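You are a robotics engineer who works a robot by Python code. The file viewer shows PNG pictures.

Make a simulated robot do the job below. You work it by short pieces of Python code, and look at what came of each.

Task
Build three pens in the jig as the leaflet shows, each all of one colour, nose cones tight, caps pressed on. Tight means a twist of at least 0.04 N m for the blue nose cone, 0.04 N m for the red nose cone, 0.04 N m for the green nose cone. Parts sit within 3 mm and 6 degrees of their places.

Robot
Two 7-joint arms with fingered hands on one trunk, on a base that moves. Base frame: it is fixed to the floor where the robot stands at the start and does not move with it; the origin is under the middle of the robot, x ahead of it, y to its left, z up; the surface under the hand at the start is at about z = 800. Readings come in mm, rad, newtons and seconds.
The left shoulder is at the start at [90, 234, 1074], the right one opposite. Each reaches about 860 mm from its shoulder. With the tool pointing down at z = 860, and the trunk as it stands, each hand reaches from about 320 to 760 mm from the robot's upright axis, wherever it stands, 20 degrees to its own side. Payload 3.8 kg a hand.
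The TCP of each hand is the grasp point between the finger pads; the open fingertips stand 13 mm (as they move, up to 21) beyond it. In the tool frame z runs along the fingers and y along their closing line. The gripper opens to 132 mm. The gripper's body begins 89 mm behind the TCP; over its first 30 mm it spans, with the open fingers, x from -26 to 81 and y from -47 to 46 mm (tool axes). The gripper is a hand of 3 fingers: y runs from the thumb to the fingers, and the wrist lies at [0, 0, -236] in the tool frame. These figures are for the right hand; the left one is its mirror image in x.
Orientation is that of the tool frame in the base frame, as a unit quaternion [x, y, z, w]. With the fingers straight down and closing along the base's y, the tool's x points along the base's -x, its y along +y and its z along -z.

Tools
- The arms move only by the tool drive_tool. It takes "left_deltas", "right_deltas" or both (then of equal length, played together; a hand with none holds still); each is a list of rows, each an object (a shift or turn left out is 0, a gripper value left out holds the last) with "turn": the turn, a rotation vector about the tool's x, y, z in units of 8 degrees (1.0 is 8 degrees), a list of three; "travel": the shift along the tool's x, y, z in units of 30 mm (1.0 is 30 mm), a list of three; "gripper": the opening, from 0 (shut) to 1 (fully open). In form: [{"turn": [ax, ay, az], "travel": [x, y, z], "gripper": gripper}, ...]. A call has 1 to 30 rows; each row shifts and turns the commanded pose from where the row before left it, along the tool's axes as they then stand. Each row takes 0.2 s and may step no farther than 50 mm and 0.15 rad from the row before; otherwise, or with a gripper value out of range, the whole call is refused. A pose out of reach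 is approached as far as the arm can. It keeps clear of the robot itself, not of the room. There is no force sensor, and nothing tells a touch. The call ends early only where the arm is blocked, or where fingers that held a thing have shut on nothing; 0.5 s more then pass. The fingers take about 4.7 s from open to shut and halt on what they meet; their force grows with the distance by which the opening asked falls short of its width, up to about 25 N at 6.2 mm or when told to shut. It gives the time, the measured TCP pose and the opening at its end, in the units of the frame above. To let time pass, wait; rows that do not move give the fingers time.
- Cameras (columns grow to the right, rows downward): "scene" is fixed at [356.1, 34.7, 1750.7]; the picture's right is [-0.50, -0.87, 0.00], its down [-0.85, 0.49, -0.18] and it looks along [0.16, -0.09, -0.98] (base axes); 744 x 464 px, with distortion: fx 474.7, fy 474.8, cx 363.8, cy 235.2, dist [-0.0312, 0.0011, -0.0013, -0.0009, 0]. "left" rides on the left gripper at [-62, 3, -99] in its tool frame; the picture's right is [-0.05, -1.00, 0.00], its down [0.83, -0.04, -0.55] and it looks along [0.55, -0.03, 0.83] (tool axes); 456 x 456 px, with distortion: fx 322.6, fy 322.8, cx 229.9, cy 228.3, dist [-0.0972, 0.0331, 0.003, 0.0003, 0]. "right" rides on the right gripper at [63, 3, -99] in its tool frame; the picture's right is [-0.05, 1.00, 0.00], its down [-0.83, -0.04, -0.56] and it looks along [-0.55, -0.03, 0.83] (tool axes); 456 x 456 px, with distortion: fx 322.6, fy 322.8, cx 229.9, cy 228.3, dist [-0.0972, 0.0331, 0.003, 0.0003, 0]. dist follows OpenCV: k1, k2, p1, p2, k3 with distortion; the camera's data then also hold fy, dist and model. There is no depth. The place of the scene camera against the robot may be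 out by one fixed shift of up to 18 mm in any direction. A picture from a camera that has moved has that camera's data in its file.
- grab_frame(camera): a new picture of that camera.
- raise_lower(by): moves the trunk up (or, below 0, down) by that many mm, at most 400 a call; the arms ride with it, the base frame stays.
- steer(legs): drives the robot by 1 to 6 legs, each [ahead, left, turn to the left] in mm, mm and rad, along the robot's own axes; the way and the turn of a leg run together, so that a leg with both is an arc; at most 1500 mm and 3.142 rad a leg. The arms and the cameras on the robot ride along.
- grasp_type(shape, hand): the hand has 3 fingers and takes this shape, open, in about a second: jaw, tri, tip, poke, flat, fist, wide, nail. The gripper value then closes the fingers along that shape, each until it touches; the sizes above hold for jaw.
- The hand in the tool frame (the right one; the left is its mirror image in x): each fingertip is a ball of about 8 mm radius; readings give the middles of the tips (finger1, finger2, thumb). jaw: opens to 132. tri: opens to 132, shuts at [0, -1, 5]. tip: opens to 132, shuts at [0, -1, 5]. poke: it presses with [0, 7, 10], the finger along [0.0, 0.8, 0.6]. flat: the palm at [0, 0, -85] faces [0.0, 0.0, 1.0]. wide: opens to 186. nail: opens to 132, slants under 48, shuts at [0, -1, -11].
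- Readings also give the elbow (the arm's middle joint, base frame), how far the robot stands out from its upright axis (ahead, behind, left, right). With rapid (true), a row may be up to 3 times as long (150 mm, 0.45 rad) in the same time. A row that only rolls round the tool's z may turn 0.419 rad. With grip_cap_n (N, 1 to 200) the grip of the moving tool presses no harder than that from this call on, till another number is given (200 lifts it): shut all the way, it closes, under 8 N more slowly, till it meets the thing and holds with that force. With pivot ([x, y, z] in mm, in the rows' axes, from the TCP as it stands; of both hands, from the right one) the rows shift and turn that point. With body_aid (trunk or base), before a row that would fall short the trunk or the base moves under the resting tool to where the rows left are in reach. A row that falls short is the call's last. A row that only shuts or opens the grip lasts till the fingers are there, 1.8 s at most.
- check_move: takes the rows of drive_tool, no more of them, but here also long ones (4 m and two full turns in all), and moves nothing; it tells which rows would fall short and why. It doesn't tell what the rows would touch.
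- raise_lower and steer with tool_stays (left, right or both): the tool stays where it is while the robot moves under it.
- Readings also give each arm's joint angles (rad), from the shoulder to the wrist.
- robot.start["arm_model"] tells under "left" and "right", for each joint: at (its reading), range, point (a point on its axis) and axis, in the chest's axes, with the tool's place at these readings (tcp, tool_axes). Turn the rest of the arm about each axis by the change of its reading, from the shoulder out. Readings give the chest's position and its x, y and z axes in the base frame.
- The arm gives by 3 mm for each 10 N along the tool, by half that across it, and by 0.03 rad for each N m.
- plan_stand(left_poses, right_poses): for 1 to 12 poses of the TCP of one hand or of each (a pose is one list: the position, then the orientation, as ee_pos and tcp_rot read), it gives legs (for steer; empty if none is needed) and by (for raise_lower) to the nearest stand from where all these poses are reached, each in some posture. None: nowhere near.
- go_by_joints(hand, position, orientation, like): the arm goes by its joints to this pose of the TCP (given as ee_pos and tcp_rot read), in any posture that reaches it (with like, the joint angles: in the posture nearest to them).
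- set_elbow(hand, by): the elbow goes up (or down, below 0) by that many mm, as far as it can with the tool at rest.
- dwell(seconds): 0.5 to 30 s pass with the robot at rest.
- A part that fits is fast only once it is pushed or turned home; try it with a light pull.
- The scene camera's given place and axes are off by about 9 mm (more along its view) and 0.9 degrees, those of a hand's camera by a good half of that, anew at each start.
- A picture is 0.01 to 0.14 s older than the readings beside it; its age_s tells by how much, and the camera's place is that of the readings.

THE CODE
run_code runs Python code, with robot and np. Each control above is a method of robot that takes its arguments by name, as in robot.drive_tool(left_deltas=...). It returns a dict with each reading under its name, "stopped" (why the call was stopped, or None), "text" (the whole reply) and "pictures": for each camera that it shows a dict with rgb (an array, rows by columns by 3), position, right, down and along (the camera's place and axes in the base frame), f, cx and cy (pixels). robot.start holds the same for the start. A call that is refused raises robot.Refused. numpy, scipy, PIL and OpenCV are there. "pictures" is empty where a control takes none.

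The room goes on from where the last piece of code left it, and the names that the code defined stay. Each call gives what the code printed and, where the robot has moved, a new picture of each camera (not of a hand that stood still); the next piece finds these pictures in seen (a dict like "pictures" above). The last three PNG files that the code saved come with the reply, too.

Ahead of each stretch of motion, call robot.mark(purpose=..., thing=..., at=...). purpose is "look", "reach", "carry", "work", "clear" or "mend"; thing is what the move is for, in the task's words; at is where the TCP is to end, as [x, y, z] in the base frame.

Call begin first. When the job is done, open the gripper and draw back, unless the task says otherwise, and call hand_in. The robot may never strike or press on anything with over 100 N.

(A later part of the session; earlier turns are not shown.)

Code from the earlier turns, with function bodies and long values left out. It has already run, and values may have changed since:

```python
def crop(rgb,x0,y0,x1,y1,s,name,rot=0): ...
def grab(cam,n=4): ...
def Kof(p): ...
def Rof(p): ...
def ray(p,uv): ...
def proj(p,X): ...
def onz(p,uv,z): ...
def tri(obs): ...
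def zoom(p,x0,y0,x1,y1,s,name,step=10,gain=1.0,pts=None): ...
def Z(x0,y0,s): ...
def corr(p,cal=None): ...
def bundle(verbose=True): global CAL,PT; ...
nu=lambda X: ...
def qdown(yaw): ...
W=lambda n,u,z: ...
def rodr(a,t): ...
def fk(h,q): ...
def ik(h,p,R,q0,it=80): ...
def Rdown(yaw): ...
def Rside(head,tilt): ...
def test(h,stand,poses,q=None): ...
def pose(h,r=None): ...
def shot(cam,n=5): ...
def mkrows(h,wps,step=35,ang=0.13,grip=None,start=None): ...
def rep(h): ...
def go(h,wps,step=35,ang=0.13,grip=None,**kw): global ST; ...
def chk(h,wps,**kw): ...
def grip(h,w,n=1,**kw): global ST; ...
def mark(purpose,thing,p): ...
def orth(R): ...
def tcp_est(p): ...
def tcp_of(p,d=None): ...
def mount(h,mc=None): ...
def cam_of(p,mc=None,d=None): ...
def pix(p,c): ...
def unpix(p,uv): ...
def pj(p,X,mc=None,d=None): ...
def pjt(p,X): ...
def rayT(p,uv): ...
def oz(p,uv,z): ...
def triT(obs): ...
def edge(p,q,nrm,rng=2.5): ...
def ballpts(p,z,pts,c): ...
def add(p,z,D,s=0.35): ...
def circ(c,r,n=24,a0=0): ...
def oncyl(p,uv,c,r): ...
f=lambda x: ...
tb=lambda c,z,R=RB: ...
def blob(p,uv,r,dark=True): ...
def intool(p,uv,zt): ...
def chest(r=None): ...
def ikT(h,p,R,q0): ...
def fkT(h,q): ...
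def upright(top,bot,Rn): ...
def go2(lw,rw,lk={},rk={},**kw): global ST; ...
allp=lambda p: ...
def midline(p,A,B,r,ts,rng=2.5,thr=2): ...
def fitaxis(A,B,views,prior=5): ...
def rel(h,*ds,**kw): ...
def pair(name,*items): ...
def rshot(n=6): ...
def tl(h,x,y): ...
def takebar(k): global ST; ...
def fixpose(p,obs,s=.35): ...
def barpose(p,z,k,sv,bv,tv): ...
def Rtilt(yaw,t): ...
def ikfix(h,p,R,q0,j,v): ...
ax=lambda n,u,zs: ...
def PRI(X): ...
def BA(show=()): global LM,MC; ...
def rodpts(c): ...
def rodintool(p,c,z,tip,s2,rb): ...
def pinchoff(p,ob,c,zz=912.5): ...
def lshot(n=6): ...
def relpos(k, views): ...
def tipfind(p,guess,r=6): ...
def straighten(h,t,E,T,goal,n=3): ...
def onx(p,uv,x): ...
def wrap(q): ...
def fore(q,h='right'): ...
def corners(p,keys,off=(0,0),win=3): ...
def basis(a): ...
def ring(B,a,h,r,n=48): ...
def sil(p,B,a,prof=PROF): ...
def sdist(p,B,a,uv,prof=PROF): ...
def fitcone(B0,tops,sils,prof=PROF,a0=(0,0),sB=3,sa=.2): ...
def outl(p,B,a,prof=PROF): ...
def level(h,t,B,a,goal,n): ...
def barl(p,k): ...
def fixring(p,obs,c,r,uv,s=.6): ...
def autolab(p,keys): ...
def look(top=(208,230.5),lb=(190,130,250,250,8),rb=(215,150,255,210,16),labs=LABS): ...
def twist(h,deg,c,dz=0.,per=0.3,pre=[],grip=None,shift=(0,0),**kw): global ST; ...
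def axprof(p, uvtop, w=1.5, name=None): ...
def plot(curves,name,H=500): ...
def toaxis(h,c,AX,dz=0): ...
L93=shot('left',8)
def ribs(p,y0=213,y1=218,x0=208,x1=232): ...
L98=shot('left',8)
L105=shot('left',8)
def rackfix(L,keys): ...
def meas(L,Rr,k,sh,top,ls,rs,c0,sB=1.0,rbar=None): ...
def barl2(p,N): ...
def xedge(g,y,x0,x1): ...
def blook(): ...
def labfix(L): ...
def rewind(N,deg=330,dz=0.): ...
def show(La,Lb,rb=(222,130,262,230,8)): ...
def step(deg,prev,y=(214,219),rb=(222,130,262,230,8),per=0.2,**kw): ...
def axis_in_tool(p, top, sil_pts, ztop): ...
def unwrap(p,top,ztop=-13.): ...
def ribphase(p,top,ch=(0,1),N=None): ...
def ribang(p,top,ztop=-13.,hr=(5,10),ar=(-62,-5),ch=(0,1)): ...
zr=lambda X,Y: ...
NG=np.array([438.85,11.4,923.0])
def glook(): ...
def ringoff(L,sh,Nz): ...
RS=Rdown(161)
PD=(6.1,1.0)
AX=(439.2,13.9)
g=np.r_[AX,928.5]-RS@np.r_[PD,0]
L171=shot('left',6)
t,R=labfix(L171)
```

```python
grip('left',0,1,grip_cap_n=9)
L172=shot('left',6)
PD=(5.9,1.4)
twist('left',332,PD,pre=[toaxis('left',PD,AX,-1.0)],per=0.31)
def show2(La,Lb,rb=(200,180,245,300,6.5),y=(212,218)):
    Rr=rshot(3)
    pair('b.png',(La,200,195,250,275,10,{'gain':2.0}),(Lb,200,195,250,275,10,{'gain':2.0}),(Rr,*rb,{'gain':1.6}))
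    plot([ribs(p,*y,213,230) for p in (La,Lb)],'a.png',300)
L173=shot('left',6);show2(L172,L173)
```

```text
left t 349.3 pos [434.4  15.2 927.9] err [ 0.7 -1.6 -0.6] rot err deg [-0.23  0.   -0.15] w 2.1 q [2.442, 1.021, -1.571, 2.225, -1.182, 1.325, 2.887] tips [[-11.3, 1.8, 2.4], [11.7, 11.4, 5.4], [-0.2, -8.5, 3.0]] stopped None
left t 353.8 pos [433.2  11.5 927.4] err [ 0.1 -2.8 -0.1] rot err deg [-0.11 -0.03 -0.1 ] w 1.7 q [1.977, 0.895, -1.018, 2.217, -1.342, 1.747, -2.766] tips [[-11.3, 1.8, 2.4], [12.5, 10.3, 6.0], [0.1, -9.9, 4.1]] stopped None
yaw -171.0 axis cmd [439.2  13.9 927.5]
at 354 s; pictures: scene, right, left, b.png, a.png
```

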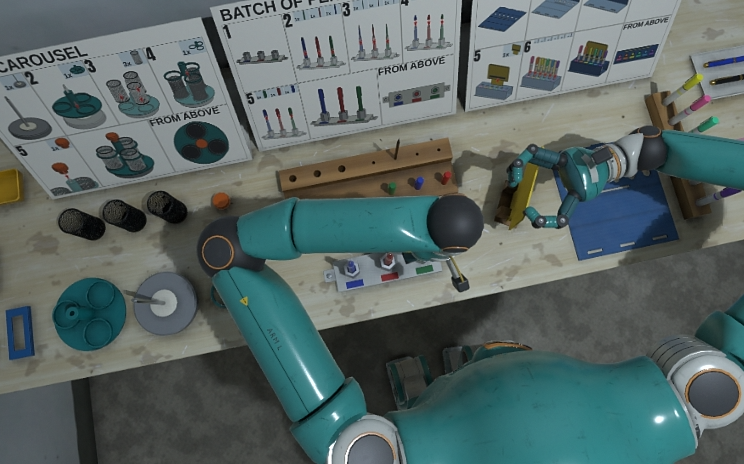

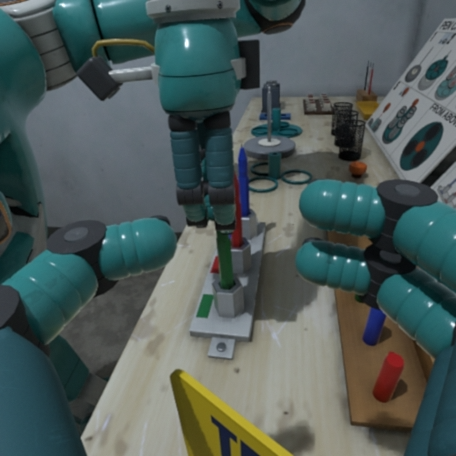

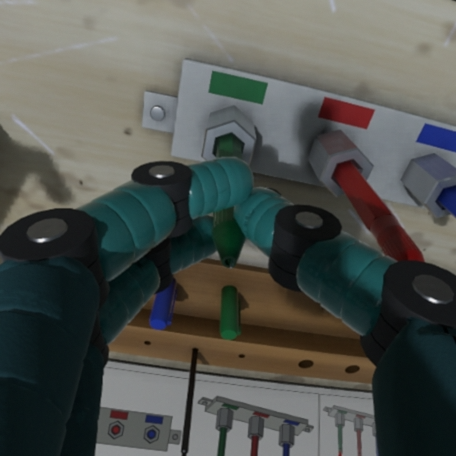

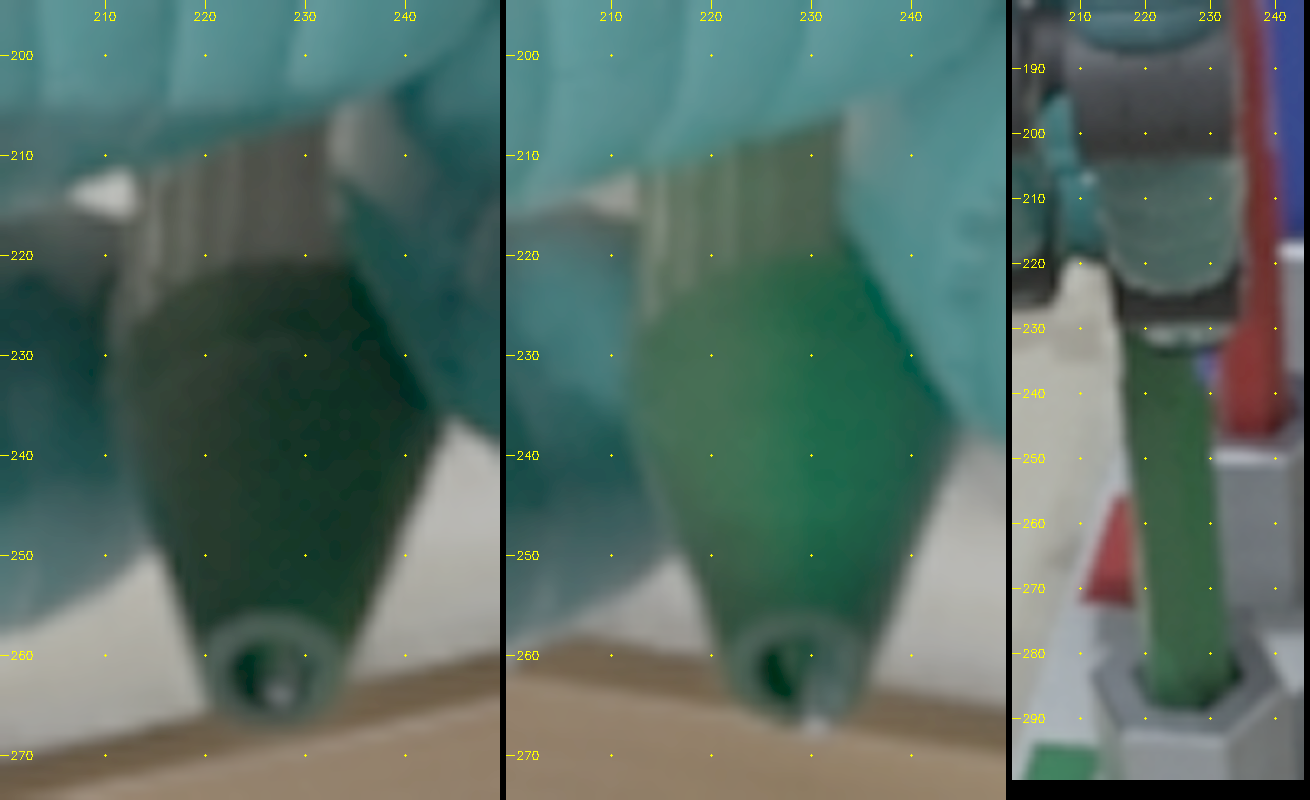

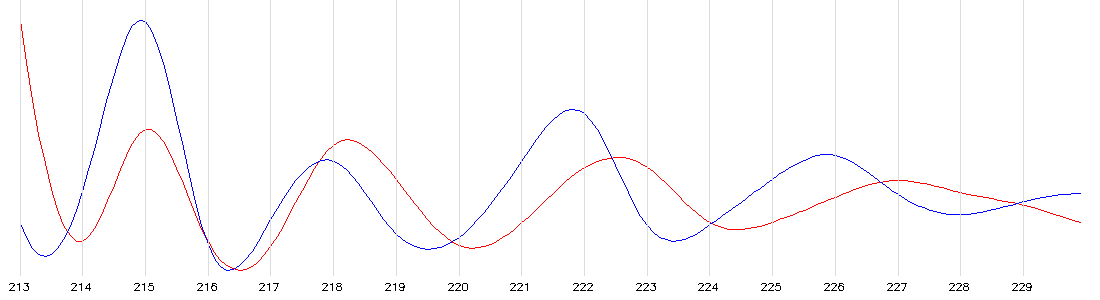

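```python
def rewind2(N,deg=332,dz=0.):
    grip('left',16,1)
    twist('left',-deg,PD,per=0.31,pre=[(0,0,dz)] if dz else [])
    L=shot('left',5);t,R=labfix(L);c=R.T@(N-t);off=c[0]-5.3-.5*c[1];print('tcp',t.round(1),'cone in tool',c.round(2),'off line',round(off,2))
    return L,abs(off)<1.3 and abs(c[1]-1)<1.8
NG=np.array([439.2,11.4,923.0])
L174,ok=rewind2(NG)
if ok:
    grip('left',0,1,grip_cap_n=9);L175=shot('left',6)
    twist('left',335,PD,per=0.31,pre=[(0,0,-0.5)]);L176=shot('left',6);show2(L175,L176)
pair('c.png',(L171,205,185,255,275,9,{'gain':2.0}),(L174,205,185,255,275,9,{'gain':2.0}))
```

```text
left t 354.8 pos [433.1  11.6 927.2] err [-0.  -2.8 -0.3] rot err deg [-0.14  0.08  0.01] w 15.5 q [1.977, 0.895, -1.019, 2.217, -1.34, 1.747, -2.763] tips [[-12.2, 13.4, 4.3], [11.5, 16.9, 5.4], [0.1, -17.1, 4.5]] stopped None
left t 359.3 pos [435.1  15.  925.2] err [ 1.  -2.1 -2.3] rot err deg [ 0.    0.11 -0.04] w 15.3 q [2.433, 1.019, -1.562, 2.225, -1.185, 1.335, 2.892] tips [[-11.3, 15.6, 4.8], [11.5, 16.9, 5.4], [0.1, -17.1, 4.5]] stopped None
yaw 161.0 axis cmd [439.2  13.9 927.5]
pose fix [-0.26 -0.83  0.49] res px 0.7
tcp [434.4  14.8 926. ] cone in tool [5.65 1.67 3.  ] off line -0.49
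left t 360.5 pos [435.1  14.9 925.3] err [ 1.1 -2.2 -2.2] rot err deg [ 0.    0.11 -0.04] w 2.1 q [2.431, 1.021, -1.562, 2.225, -1.187, 1.335, 2.89] tips [[-11.9, 4.0, 3.0], [11.7, 12.6, 5.2], [0.2, -7.9, 2.9]] stopped None
left t 365.0 pos [433.5  12.8 925.8] err [ 0.4 -1.9 -1.2] rot err deg [-0.36  0.04 -0.32] w 2.0 q [1.963, 0.894, -1.012, 2.218, -1.351, 1.749, -2.82] tips [[-11.7, 1.7, 3.2], [11.7, 12.0, 4.5], [0.2, -7.9, 2.9]] stopped None
yaw -174.0 axis cmd [439.2  13.9 927. ]
at 365 s; pictures: scene, left, b.png, a.png, c.png
```

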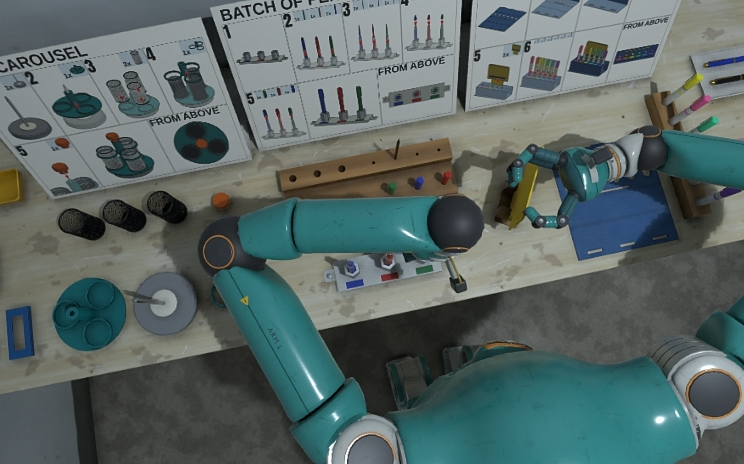

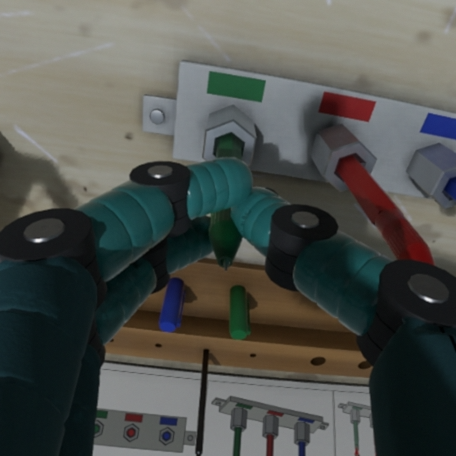

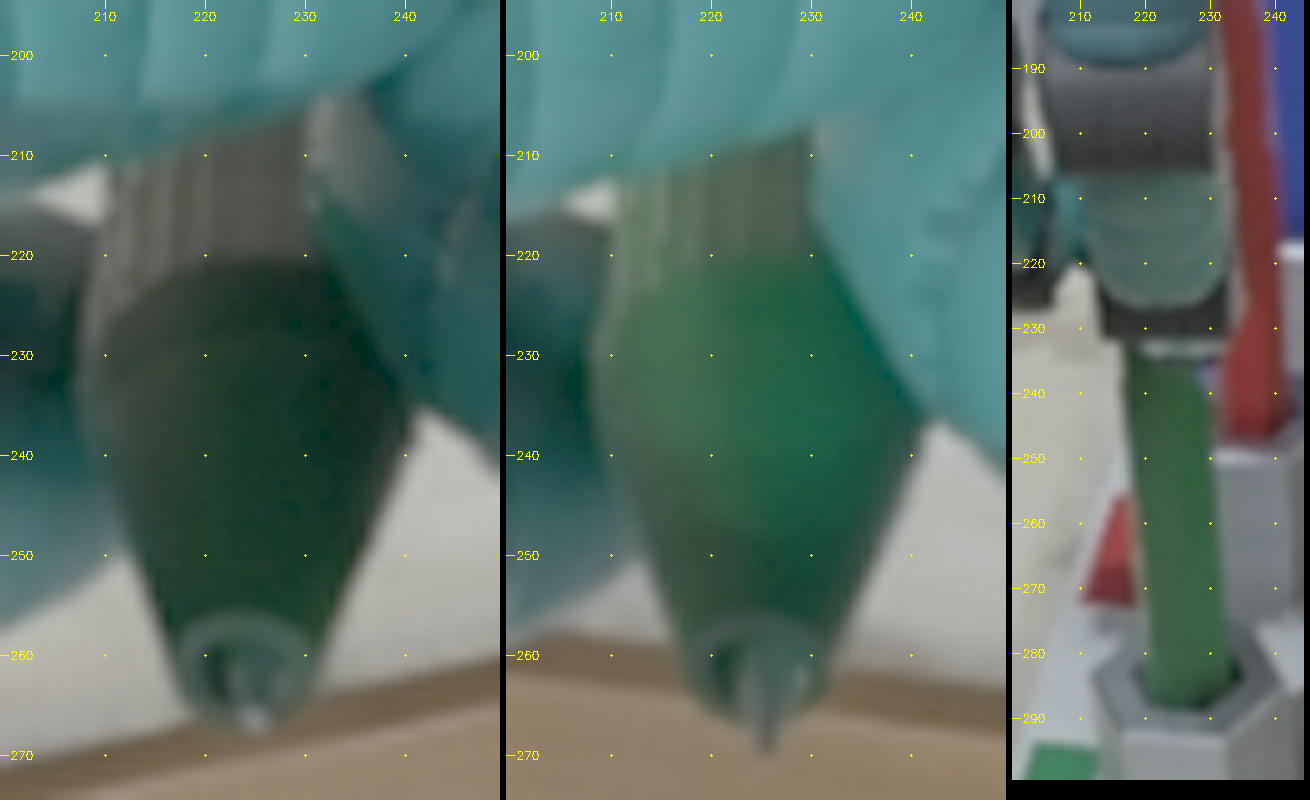

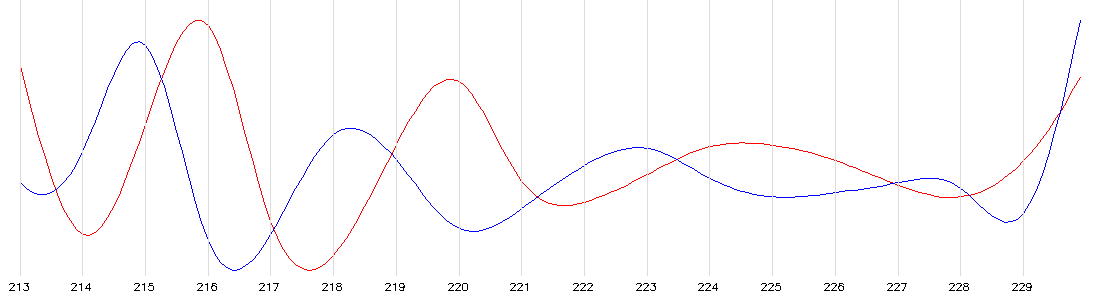

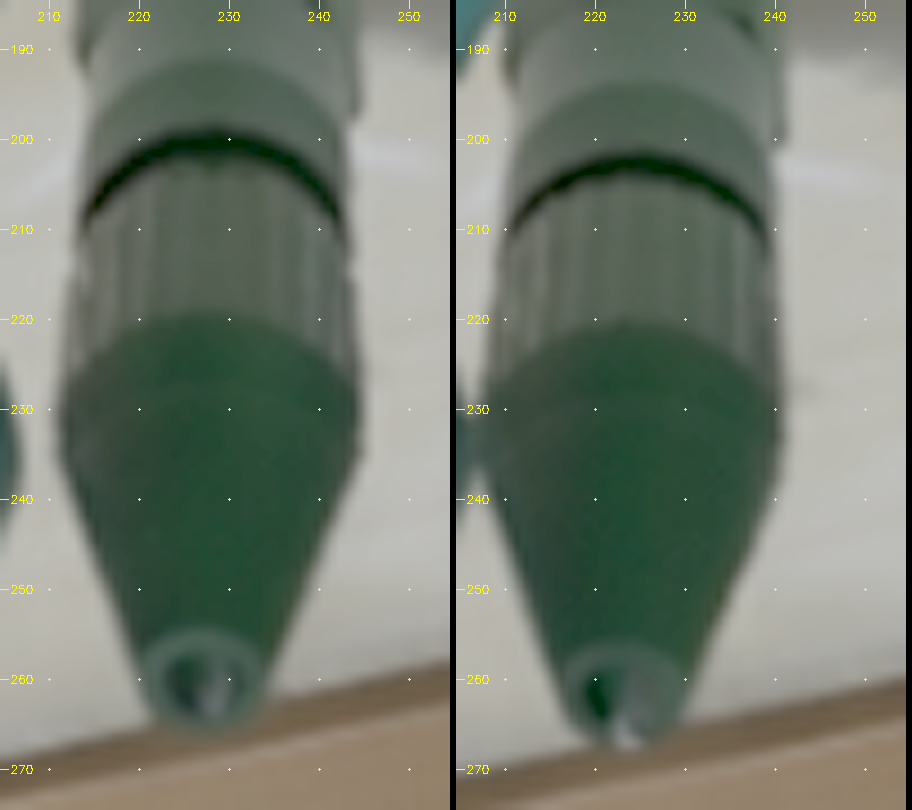

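```python
grip('left',16,1);AX=(439.0,13.5)
twist('left',-335,PD,per=0.31,pre=[toaxis('left',PD,AX,0)])
L177=shot('left',5);t,R=labfix(L177);c=R.T@(NG-t);off=c[0]-5.3-.5*c[1];print(t,c,off)
if abs(off)<1.3 and abs(c[1]-1)<1.8:
    grip('left',0,1,grip_cap_n=9);L178=shot('left',6)
    twist('left',335,PD,per=0.31,pre=[(0,0,-0.5)]);L179=shot('left',6);show2(L178,L179)
pair('c.png',(L98,205,185,255,275,9,{'gain':2.0}),(L177,205,185,255,275,9,{'gain':2.0}))
```

```text
left t 366.3 pos [433.5  12.9 925.7] err [ 0.3 -1.8 -1.3] rot err deg [-0.34 -0.07  0.03] w 15.1 q [1.963, 0.894, -1.012, 2.218, -1.351, 1.749, -2.817] tips [[-11.9, 15.1, 4.7], [11.9, 15.9, 5.9], [0.1, -18.0, 4.1]] stopped None
left t 370.8 pos [433.2  15.2 925. ] err [-0.7 -1.6 -2. ] rot err deg [-0.    0.    0.07] w 15.7 q [2.431, 1.018, -1.56, 2.227, -1.189, 1.337, 2.899] tips [[-12.6, 16.4, 4.8], [11.9, 15.9, 5.9], [0.1, -18.0, 4.1]] stopped None
yaw 161.0 axis cmd [439.   13.5 927. ]
pose fix [ 1.11 -0.7   0.35] res px 0.67
[433.77305458  14.43420165 925.99903734] [6.1228681  1.10573365 2.99001347] 0.27000128045020366
left t 372.3 pos [433.5  15.2 924.8] err [-0.4 -1.6 -2.2] rot err deg [ 0.    0.11 -0.15] w 3.7 q [2.429, 1.018, -1.56, 2.227, -1.189, 1.337, 2.894] tips [[-12.3, 3.0, 1.8], [12.0, 12.5, 5.0], [0.2, -9.3, 2.7]] stopped None
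left t 376.7 pos [433.1  12.5 925.8] err [ 0.1 -1.8 -0.7] rot err deg [-0.09 -0.14 -0.09] w 3.0 q [1.974, 0.895, -1.025, 2.218, -1.347, 1.744, -2.819] tips [[-12.3, 3.0, 1.8], [12.0, 12.5, 5.0], [0.7, -8.3, 2.4]] stopped None
yaw -174.0 axis cmd [439.   13.5 926.5]
at 377 s; pictures: scene, b.png, a.png, c.png
```

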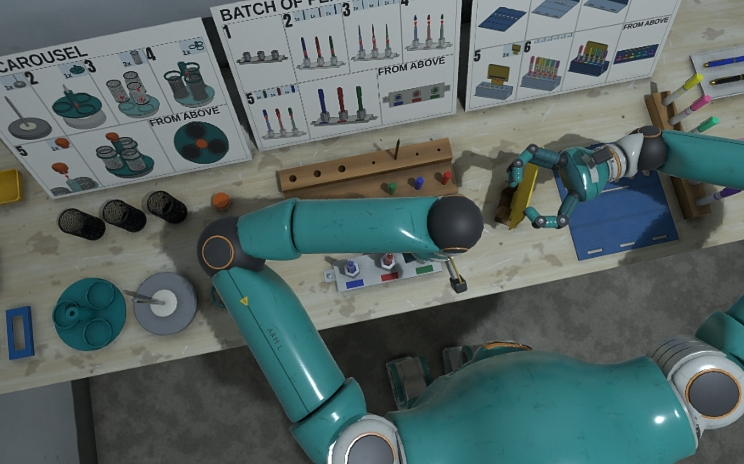

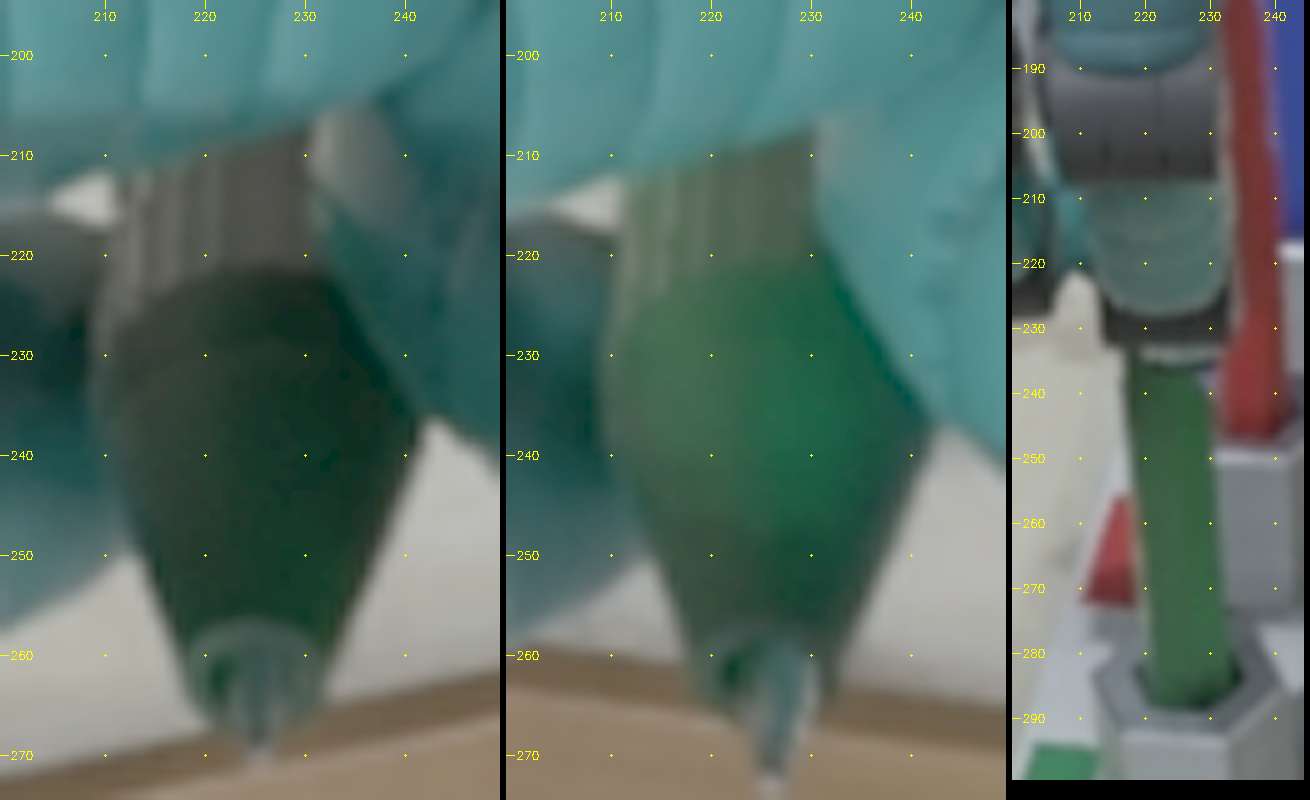

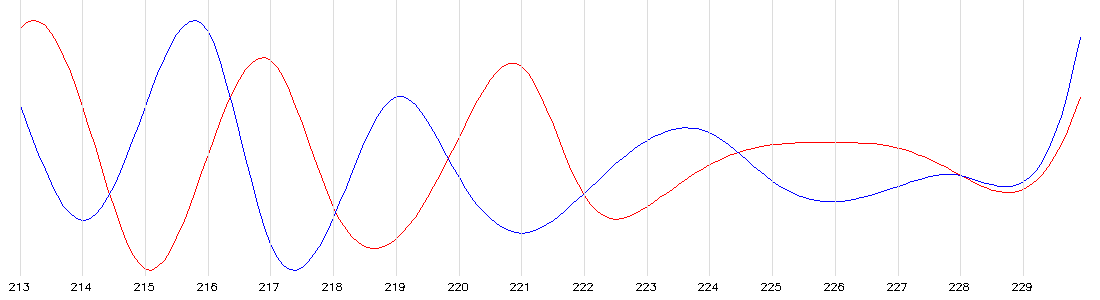

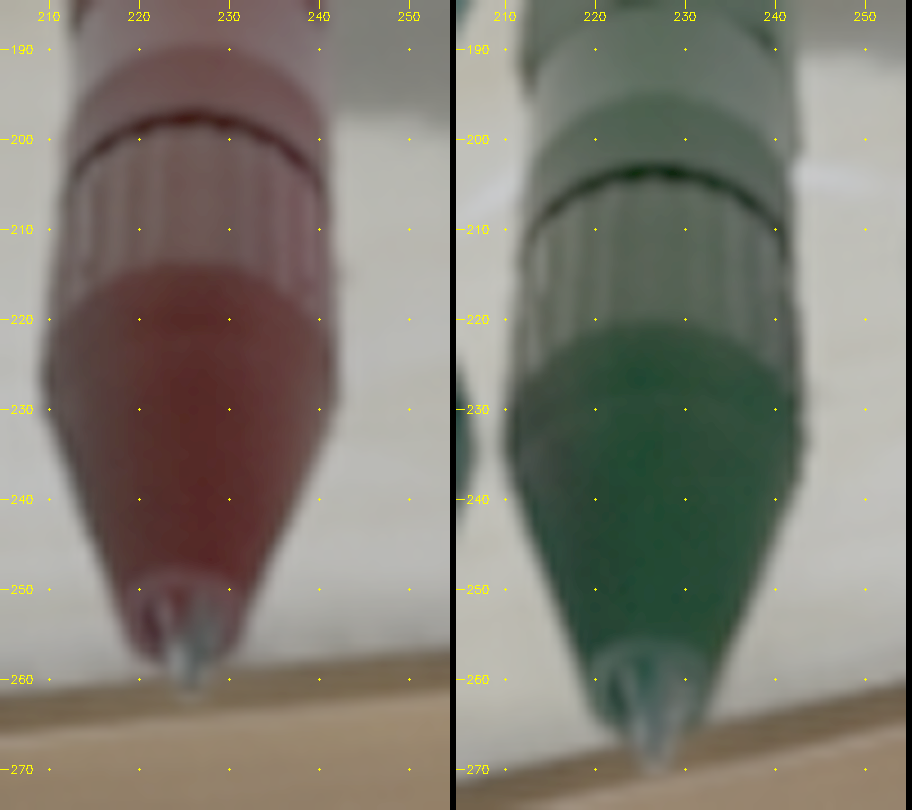

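```python
grip('left',16,1)
twist('left',-335,PD,per=0.31,pre=[(0.1,0,0.5)])
L180=shot('left',5);t,R=labfix(L180);c=R.T@(NG-t);off=c[0]-5.5-.5*c[1];print(t,c,off)
if abs(off)<0.9 and abs(c[1]-1)<1.4:
    grip('left',0,1,grip_cap_n=13);L181=shot('left',6)
    twist('left',90,PD,per=0.27,pre=[(0,0,-0.3)]);L182=shot('left',6);show2(L181,L182)
pair('c.png',(L105,205,185,255,275,9,{'gain':2.0}),(L180,205,185,255,275,9,{'gain':2.0}))
```

```text
left t 378.0 pos [432.9  12.4 926. ] err [-0.  -1.9 -0.5] rot err deg [-0.09 -0.14 -0.09] w 16.5 q [1.976, 0.895, -1.025, 2.218, -1.347, 1.744, -2.815] tips [[-11.1, 15.4, 4.9], [11.9, 15.1, 4.7], [0.6, -16.2, 4.8]] stopped None
left t 382.5 pos [432.9  15.7 925.5] err [-1.1 -1.  -1.5] rot err deg [ 0.    0.11 -0.04] w 14.8 q [2.431, 1.016, -1.571, 2.225, -1.189, 1.326, 2.892] tips [[-11.1, 15.4, 4.9], [11.9, 15.1, 4.7], [-0.5, -16.7, 5.2]] stopped None
yaw 161.0 axis cmd [439.1  13.5 927. ]
pose fix [ 1.96 -2.08  0.43] res px 0.67
[434.47585961  13.3581922  926.00252525] [5.10959257 0.29443121 2.99542169] -0.5376230405131945
left t 383.8 pos [433.   16.3 925.3] err [-1.  -0.5 -1.7] rot err deg [ 0.    0.11 -0.3 ] w 0.0 q [2.431, 1.018, -1.569, 2.227, -1.19, 1.326, 2.89] tips [[-12.1, 0.8, 2.9], [12.0, 11.6, 5.9], [0.2, -6.4, 4.2]] stopped None
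left t 385.7 pos [441.8  17.6 925.2] err [-0.5 -1.  -1.5] rot err deg [-0.08  0.24 -0.28] w 0.0 q [2.264, 1.012, -1.382, 2.201, -1.248, 1.466, 1.337] tips [[-12.0, 2.1, 2.3], [12.0, 11.6, 5.9], [0.2, -6.4, 4.2]] stopped None
yaw 71.0 axis cmd [439.1  13.5 926.7]
at 386 s; pictures: scene, left, b.png, a.png, c.png
```

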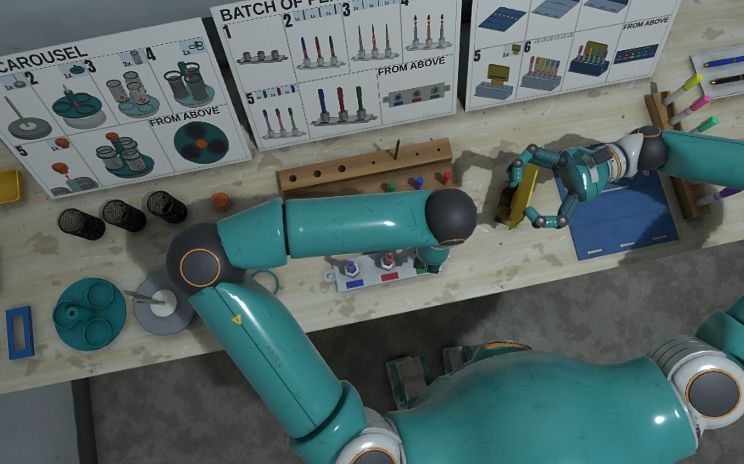

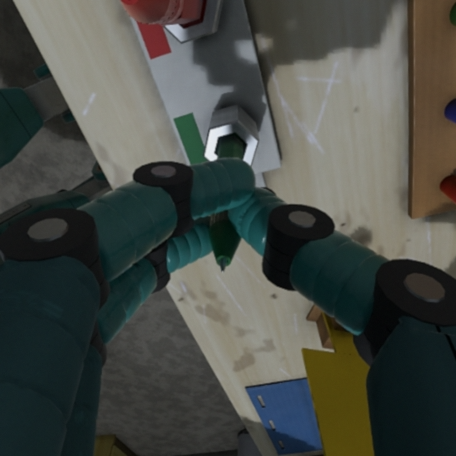

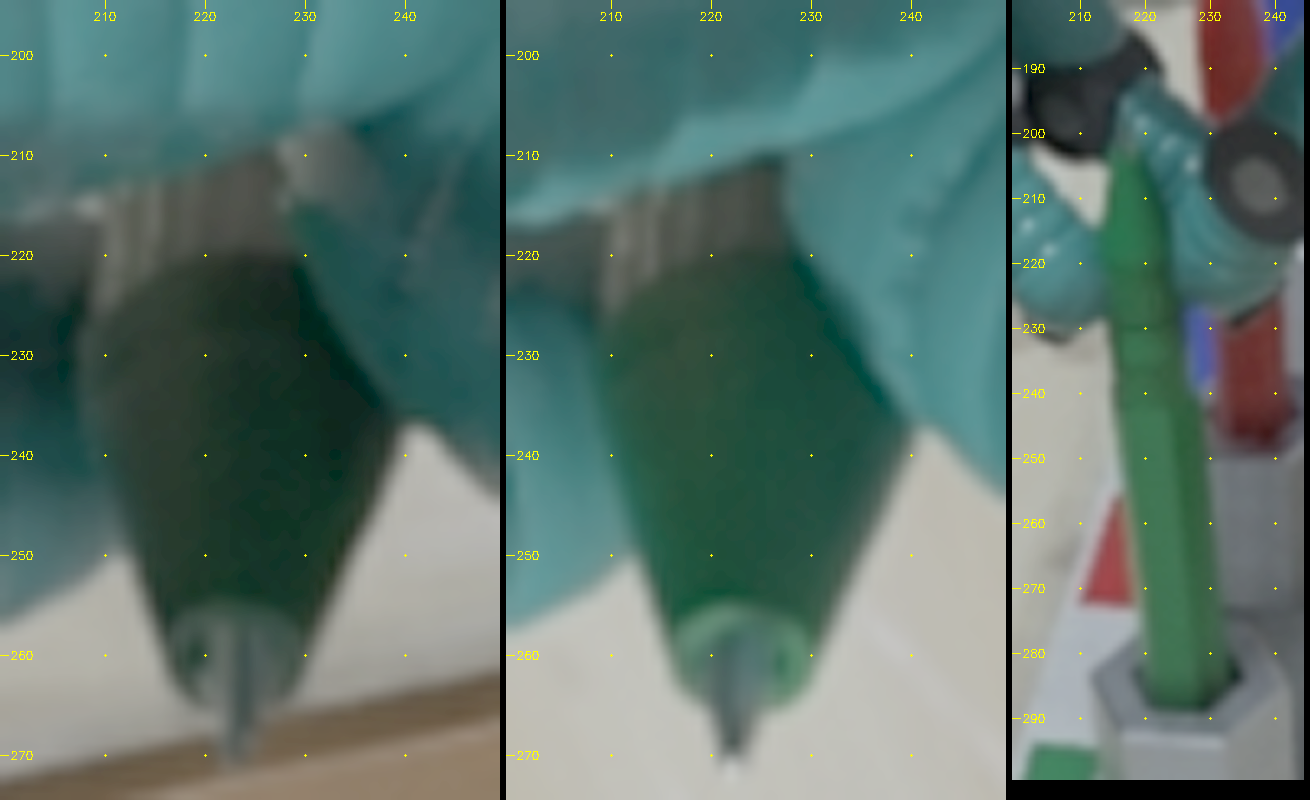

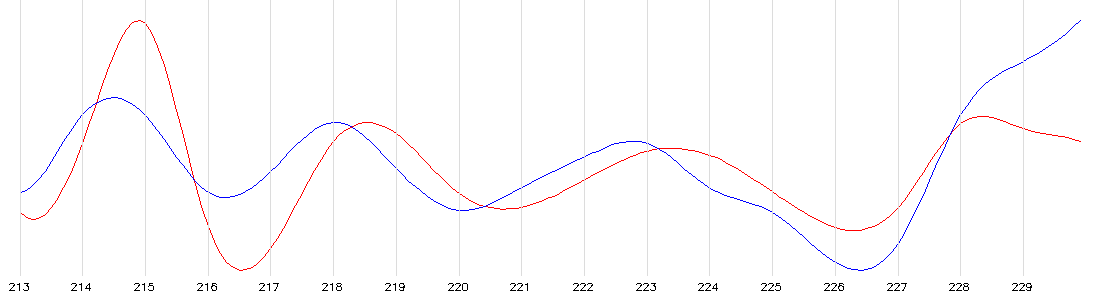

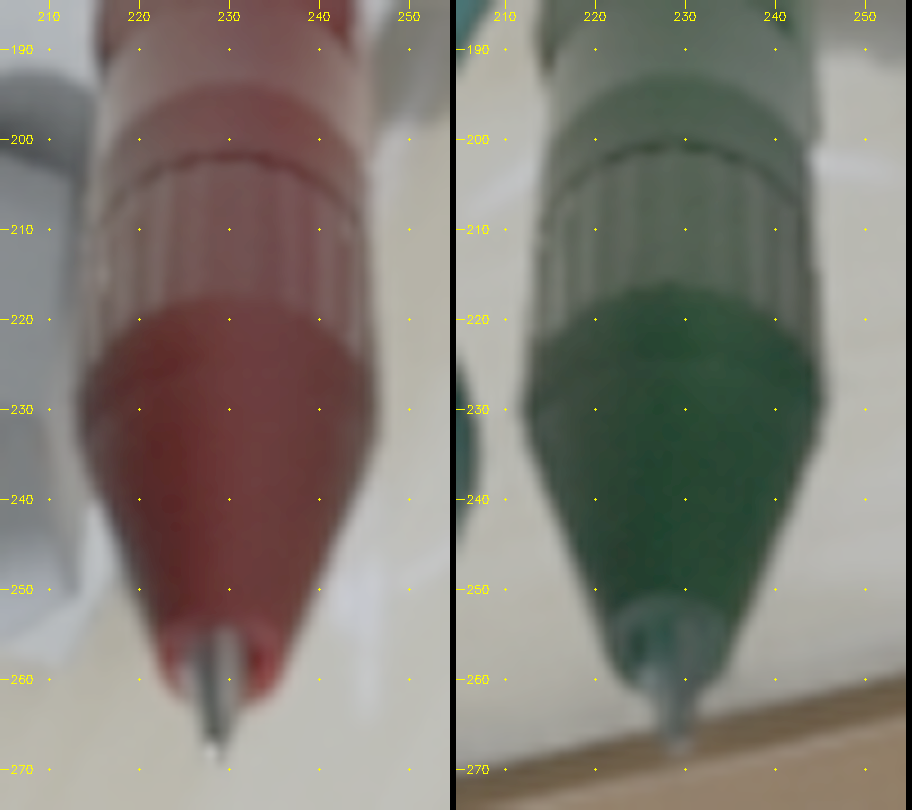

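```python
PD=(5.9,2.2);AX=(439.2,13.6);RB=(200,180,245,300,6.5)
L183=step(45,L182,y=(213,218),rb=RB,pre=[toaxis('left',PD,AX,0)])
```

```text
left t 387.1 pos [446.   11.1 925.6] err [ 0.5 -3.1 -1.1] rot err deg [ 0.17  0.19 -0.35] w 0.0 q [2.211, 0.983, -1.321, 2.182, -1.272, 1.517, 0.565] tips [[-12.0, 2.1, 2.3], [12.0, 11.6, 5.9], [0.1, -8.0, 4.8]] stopped None
yaw 26.0 axis cmd [439.2  13.6 926.7]
at 387 s; pictures: scene, right, left, a.png, b.png
```

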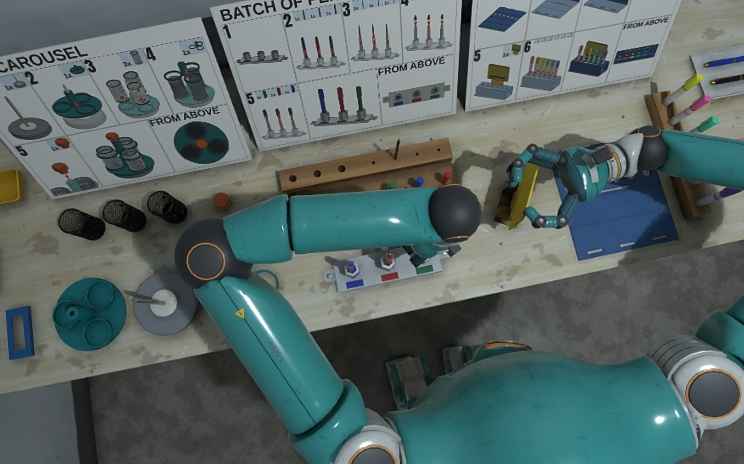

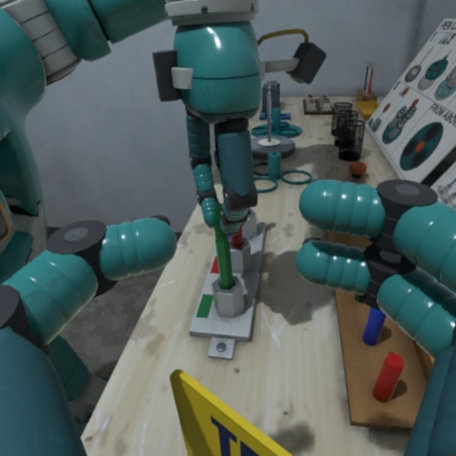

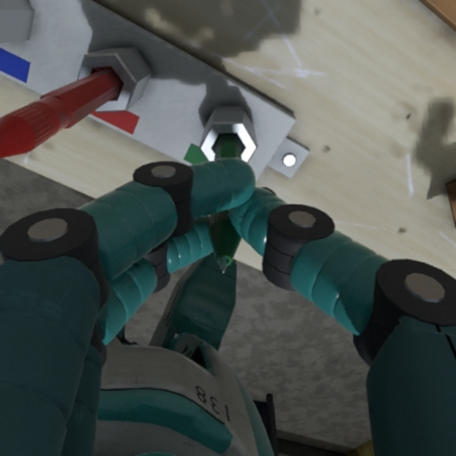

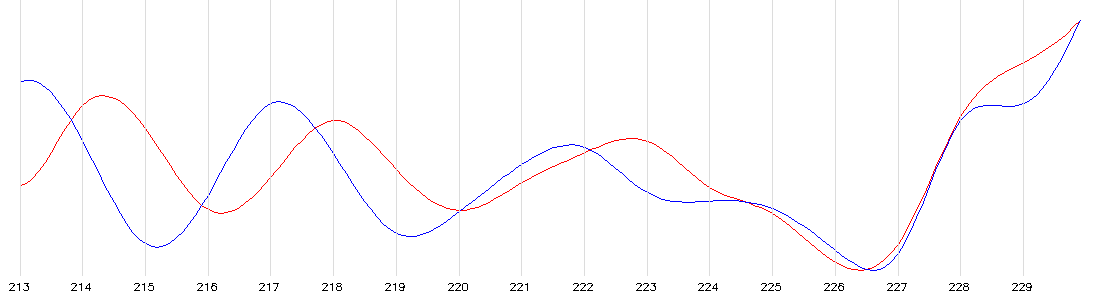

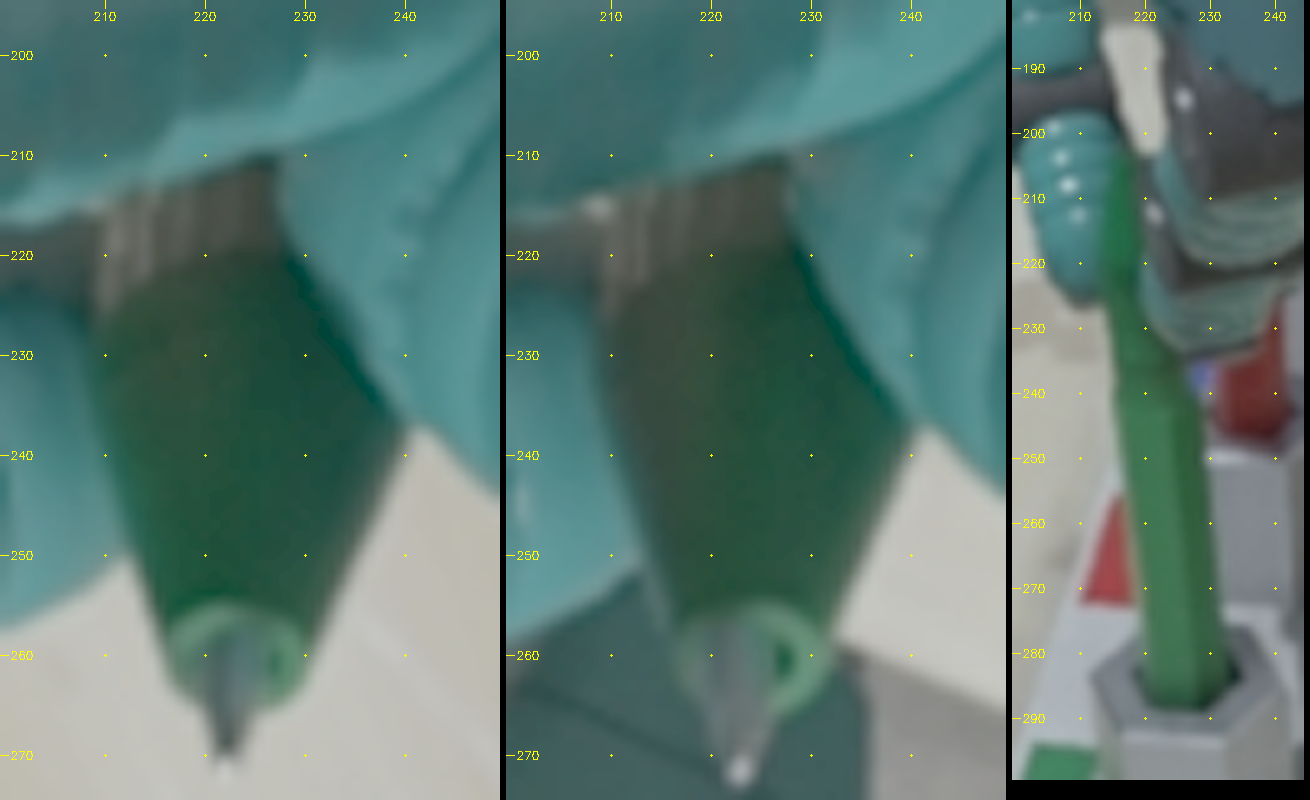

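```python
L184=step(27,L183,y=(213,218),rb=RB)
```

```text
left t 388.2 pos [445.2   8.8 923.7] err [ 0.2 -2.5 -3. ] rot err deg [ 0.23  0.04 -0.27] w 0.6 q [2.168, 0.96, -1.267, 2.176, -1.292, 1.559, 0.113] tips [[-12.0, 2.1, 2.3], [12.5, 11.2, 6.2], [0.1, -8.0, 4.8]] stopped None
yaw -1.0 axis cmd [439.2  13.6 926.7]
at 388 s; pictures: scene, left, a.png, b.png
```

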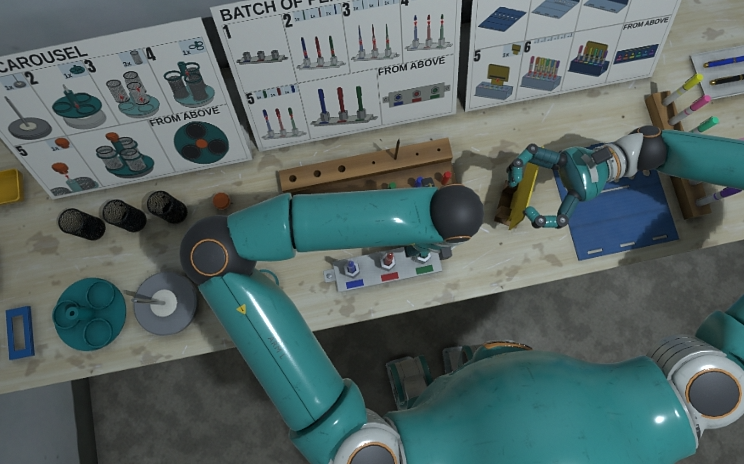

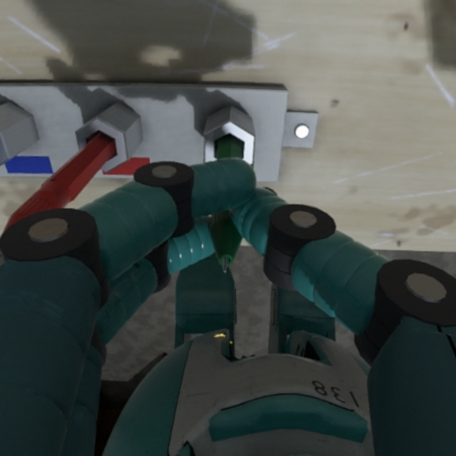

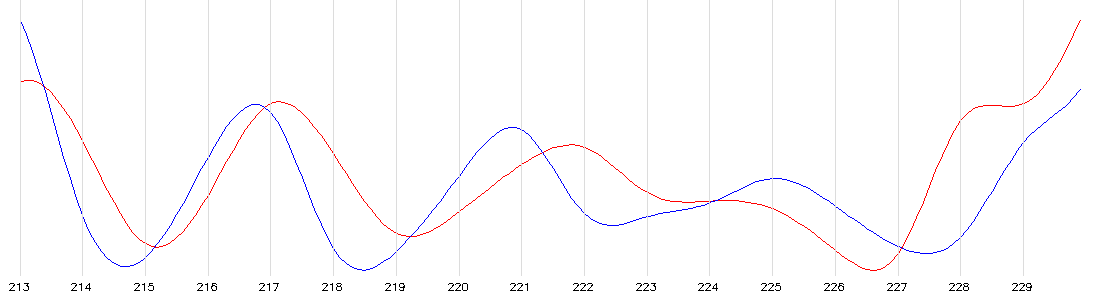

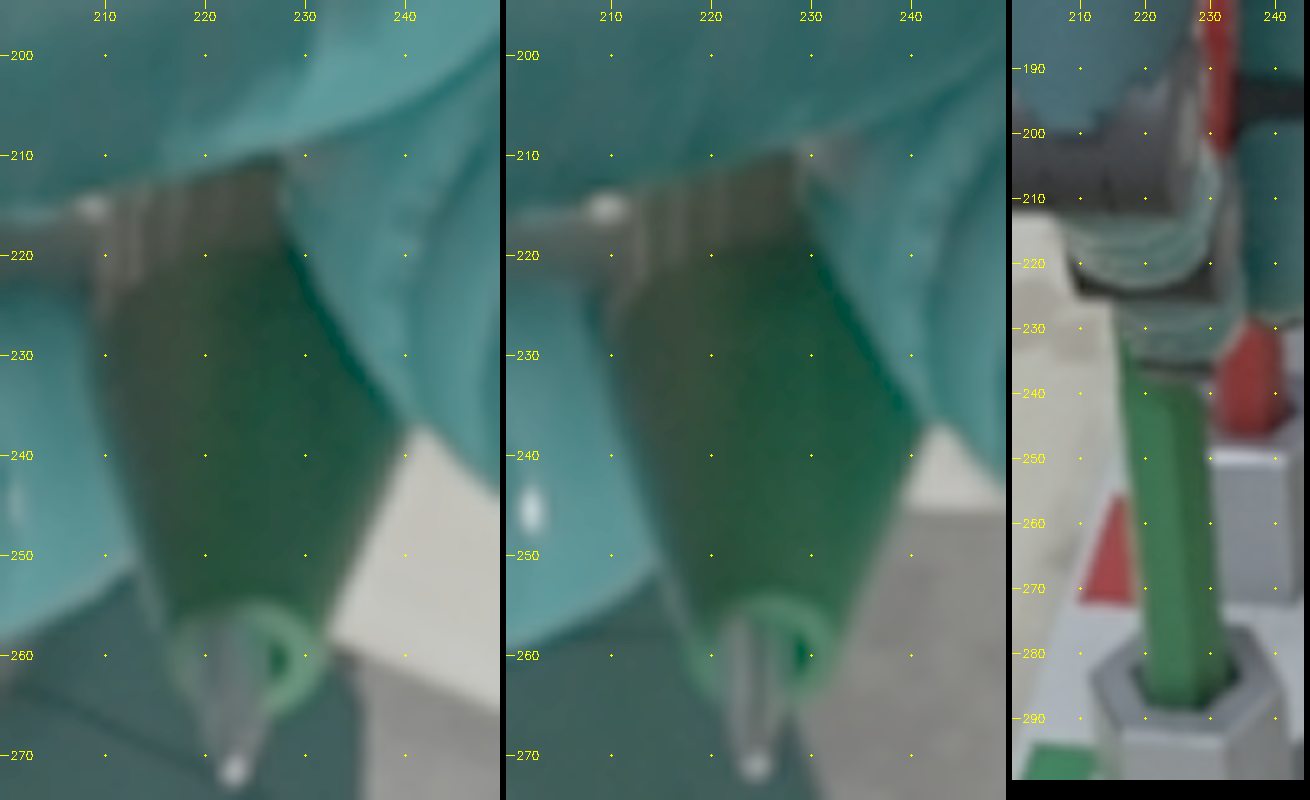

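```python
L185=step(9,L184,y=(213,218),rb=RB)
```

```text
left t 388.8 pos [446.1   8.7 924.5] err [ 1.5 -1.7 -2.2] rot err deg [ 0.34  0.03 -0.19] w 0.7 q [2.162, 0.956, -1.26, 2.175, -1.293, 1.566, -0.037] tips [[-12.0, 2.1, 2.3], [11.5, 12.4, 5.7], [0.1, -8.0, 4.8]] stopped None
yaw -10.0 axis cmd [439.2  13.6 926.7]
at 389 s; pictures: scene, right, left, a.png, b.png
```

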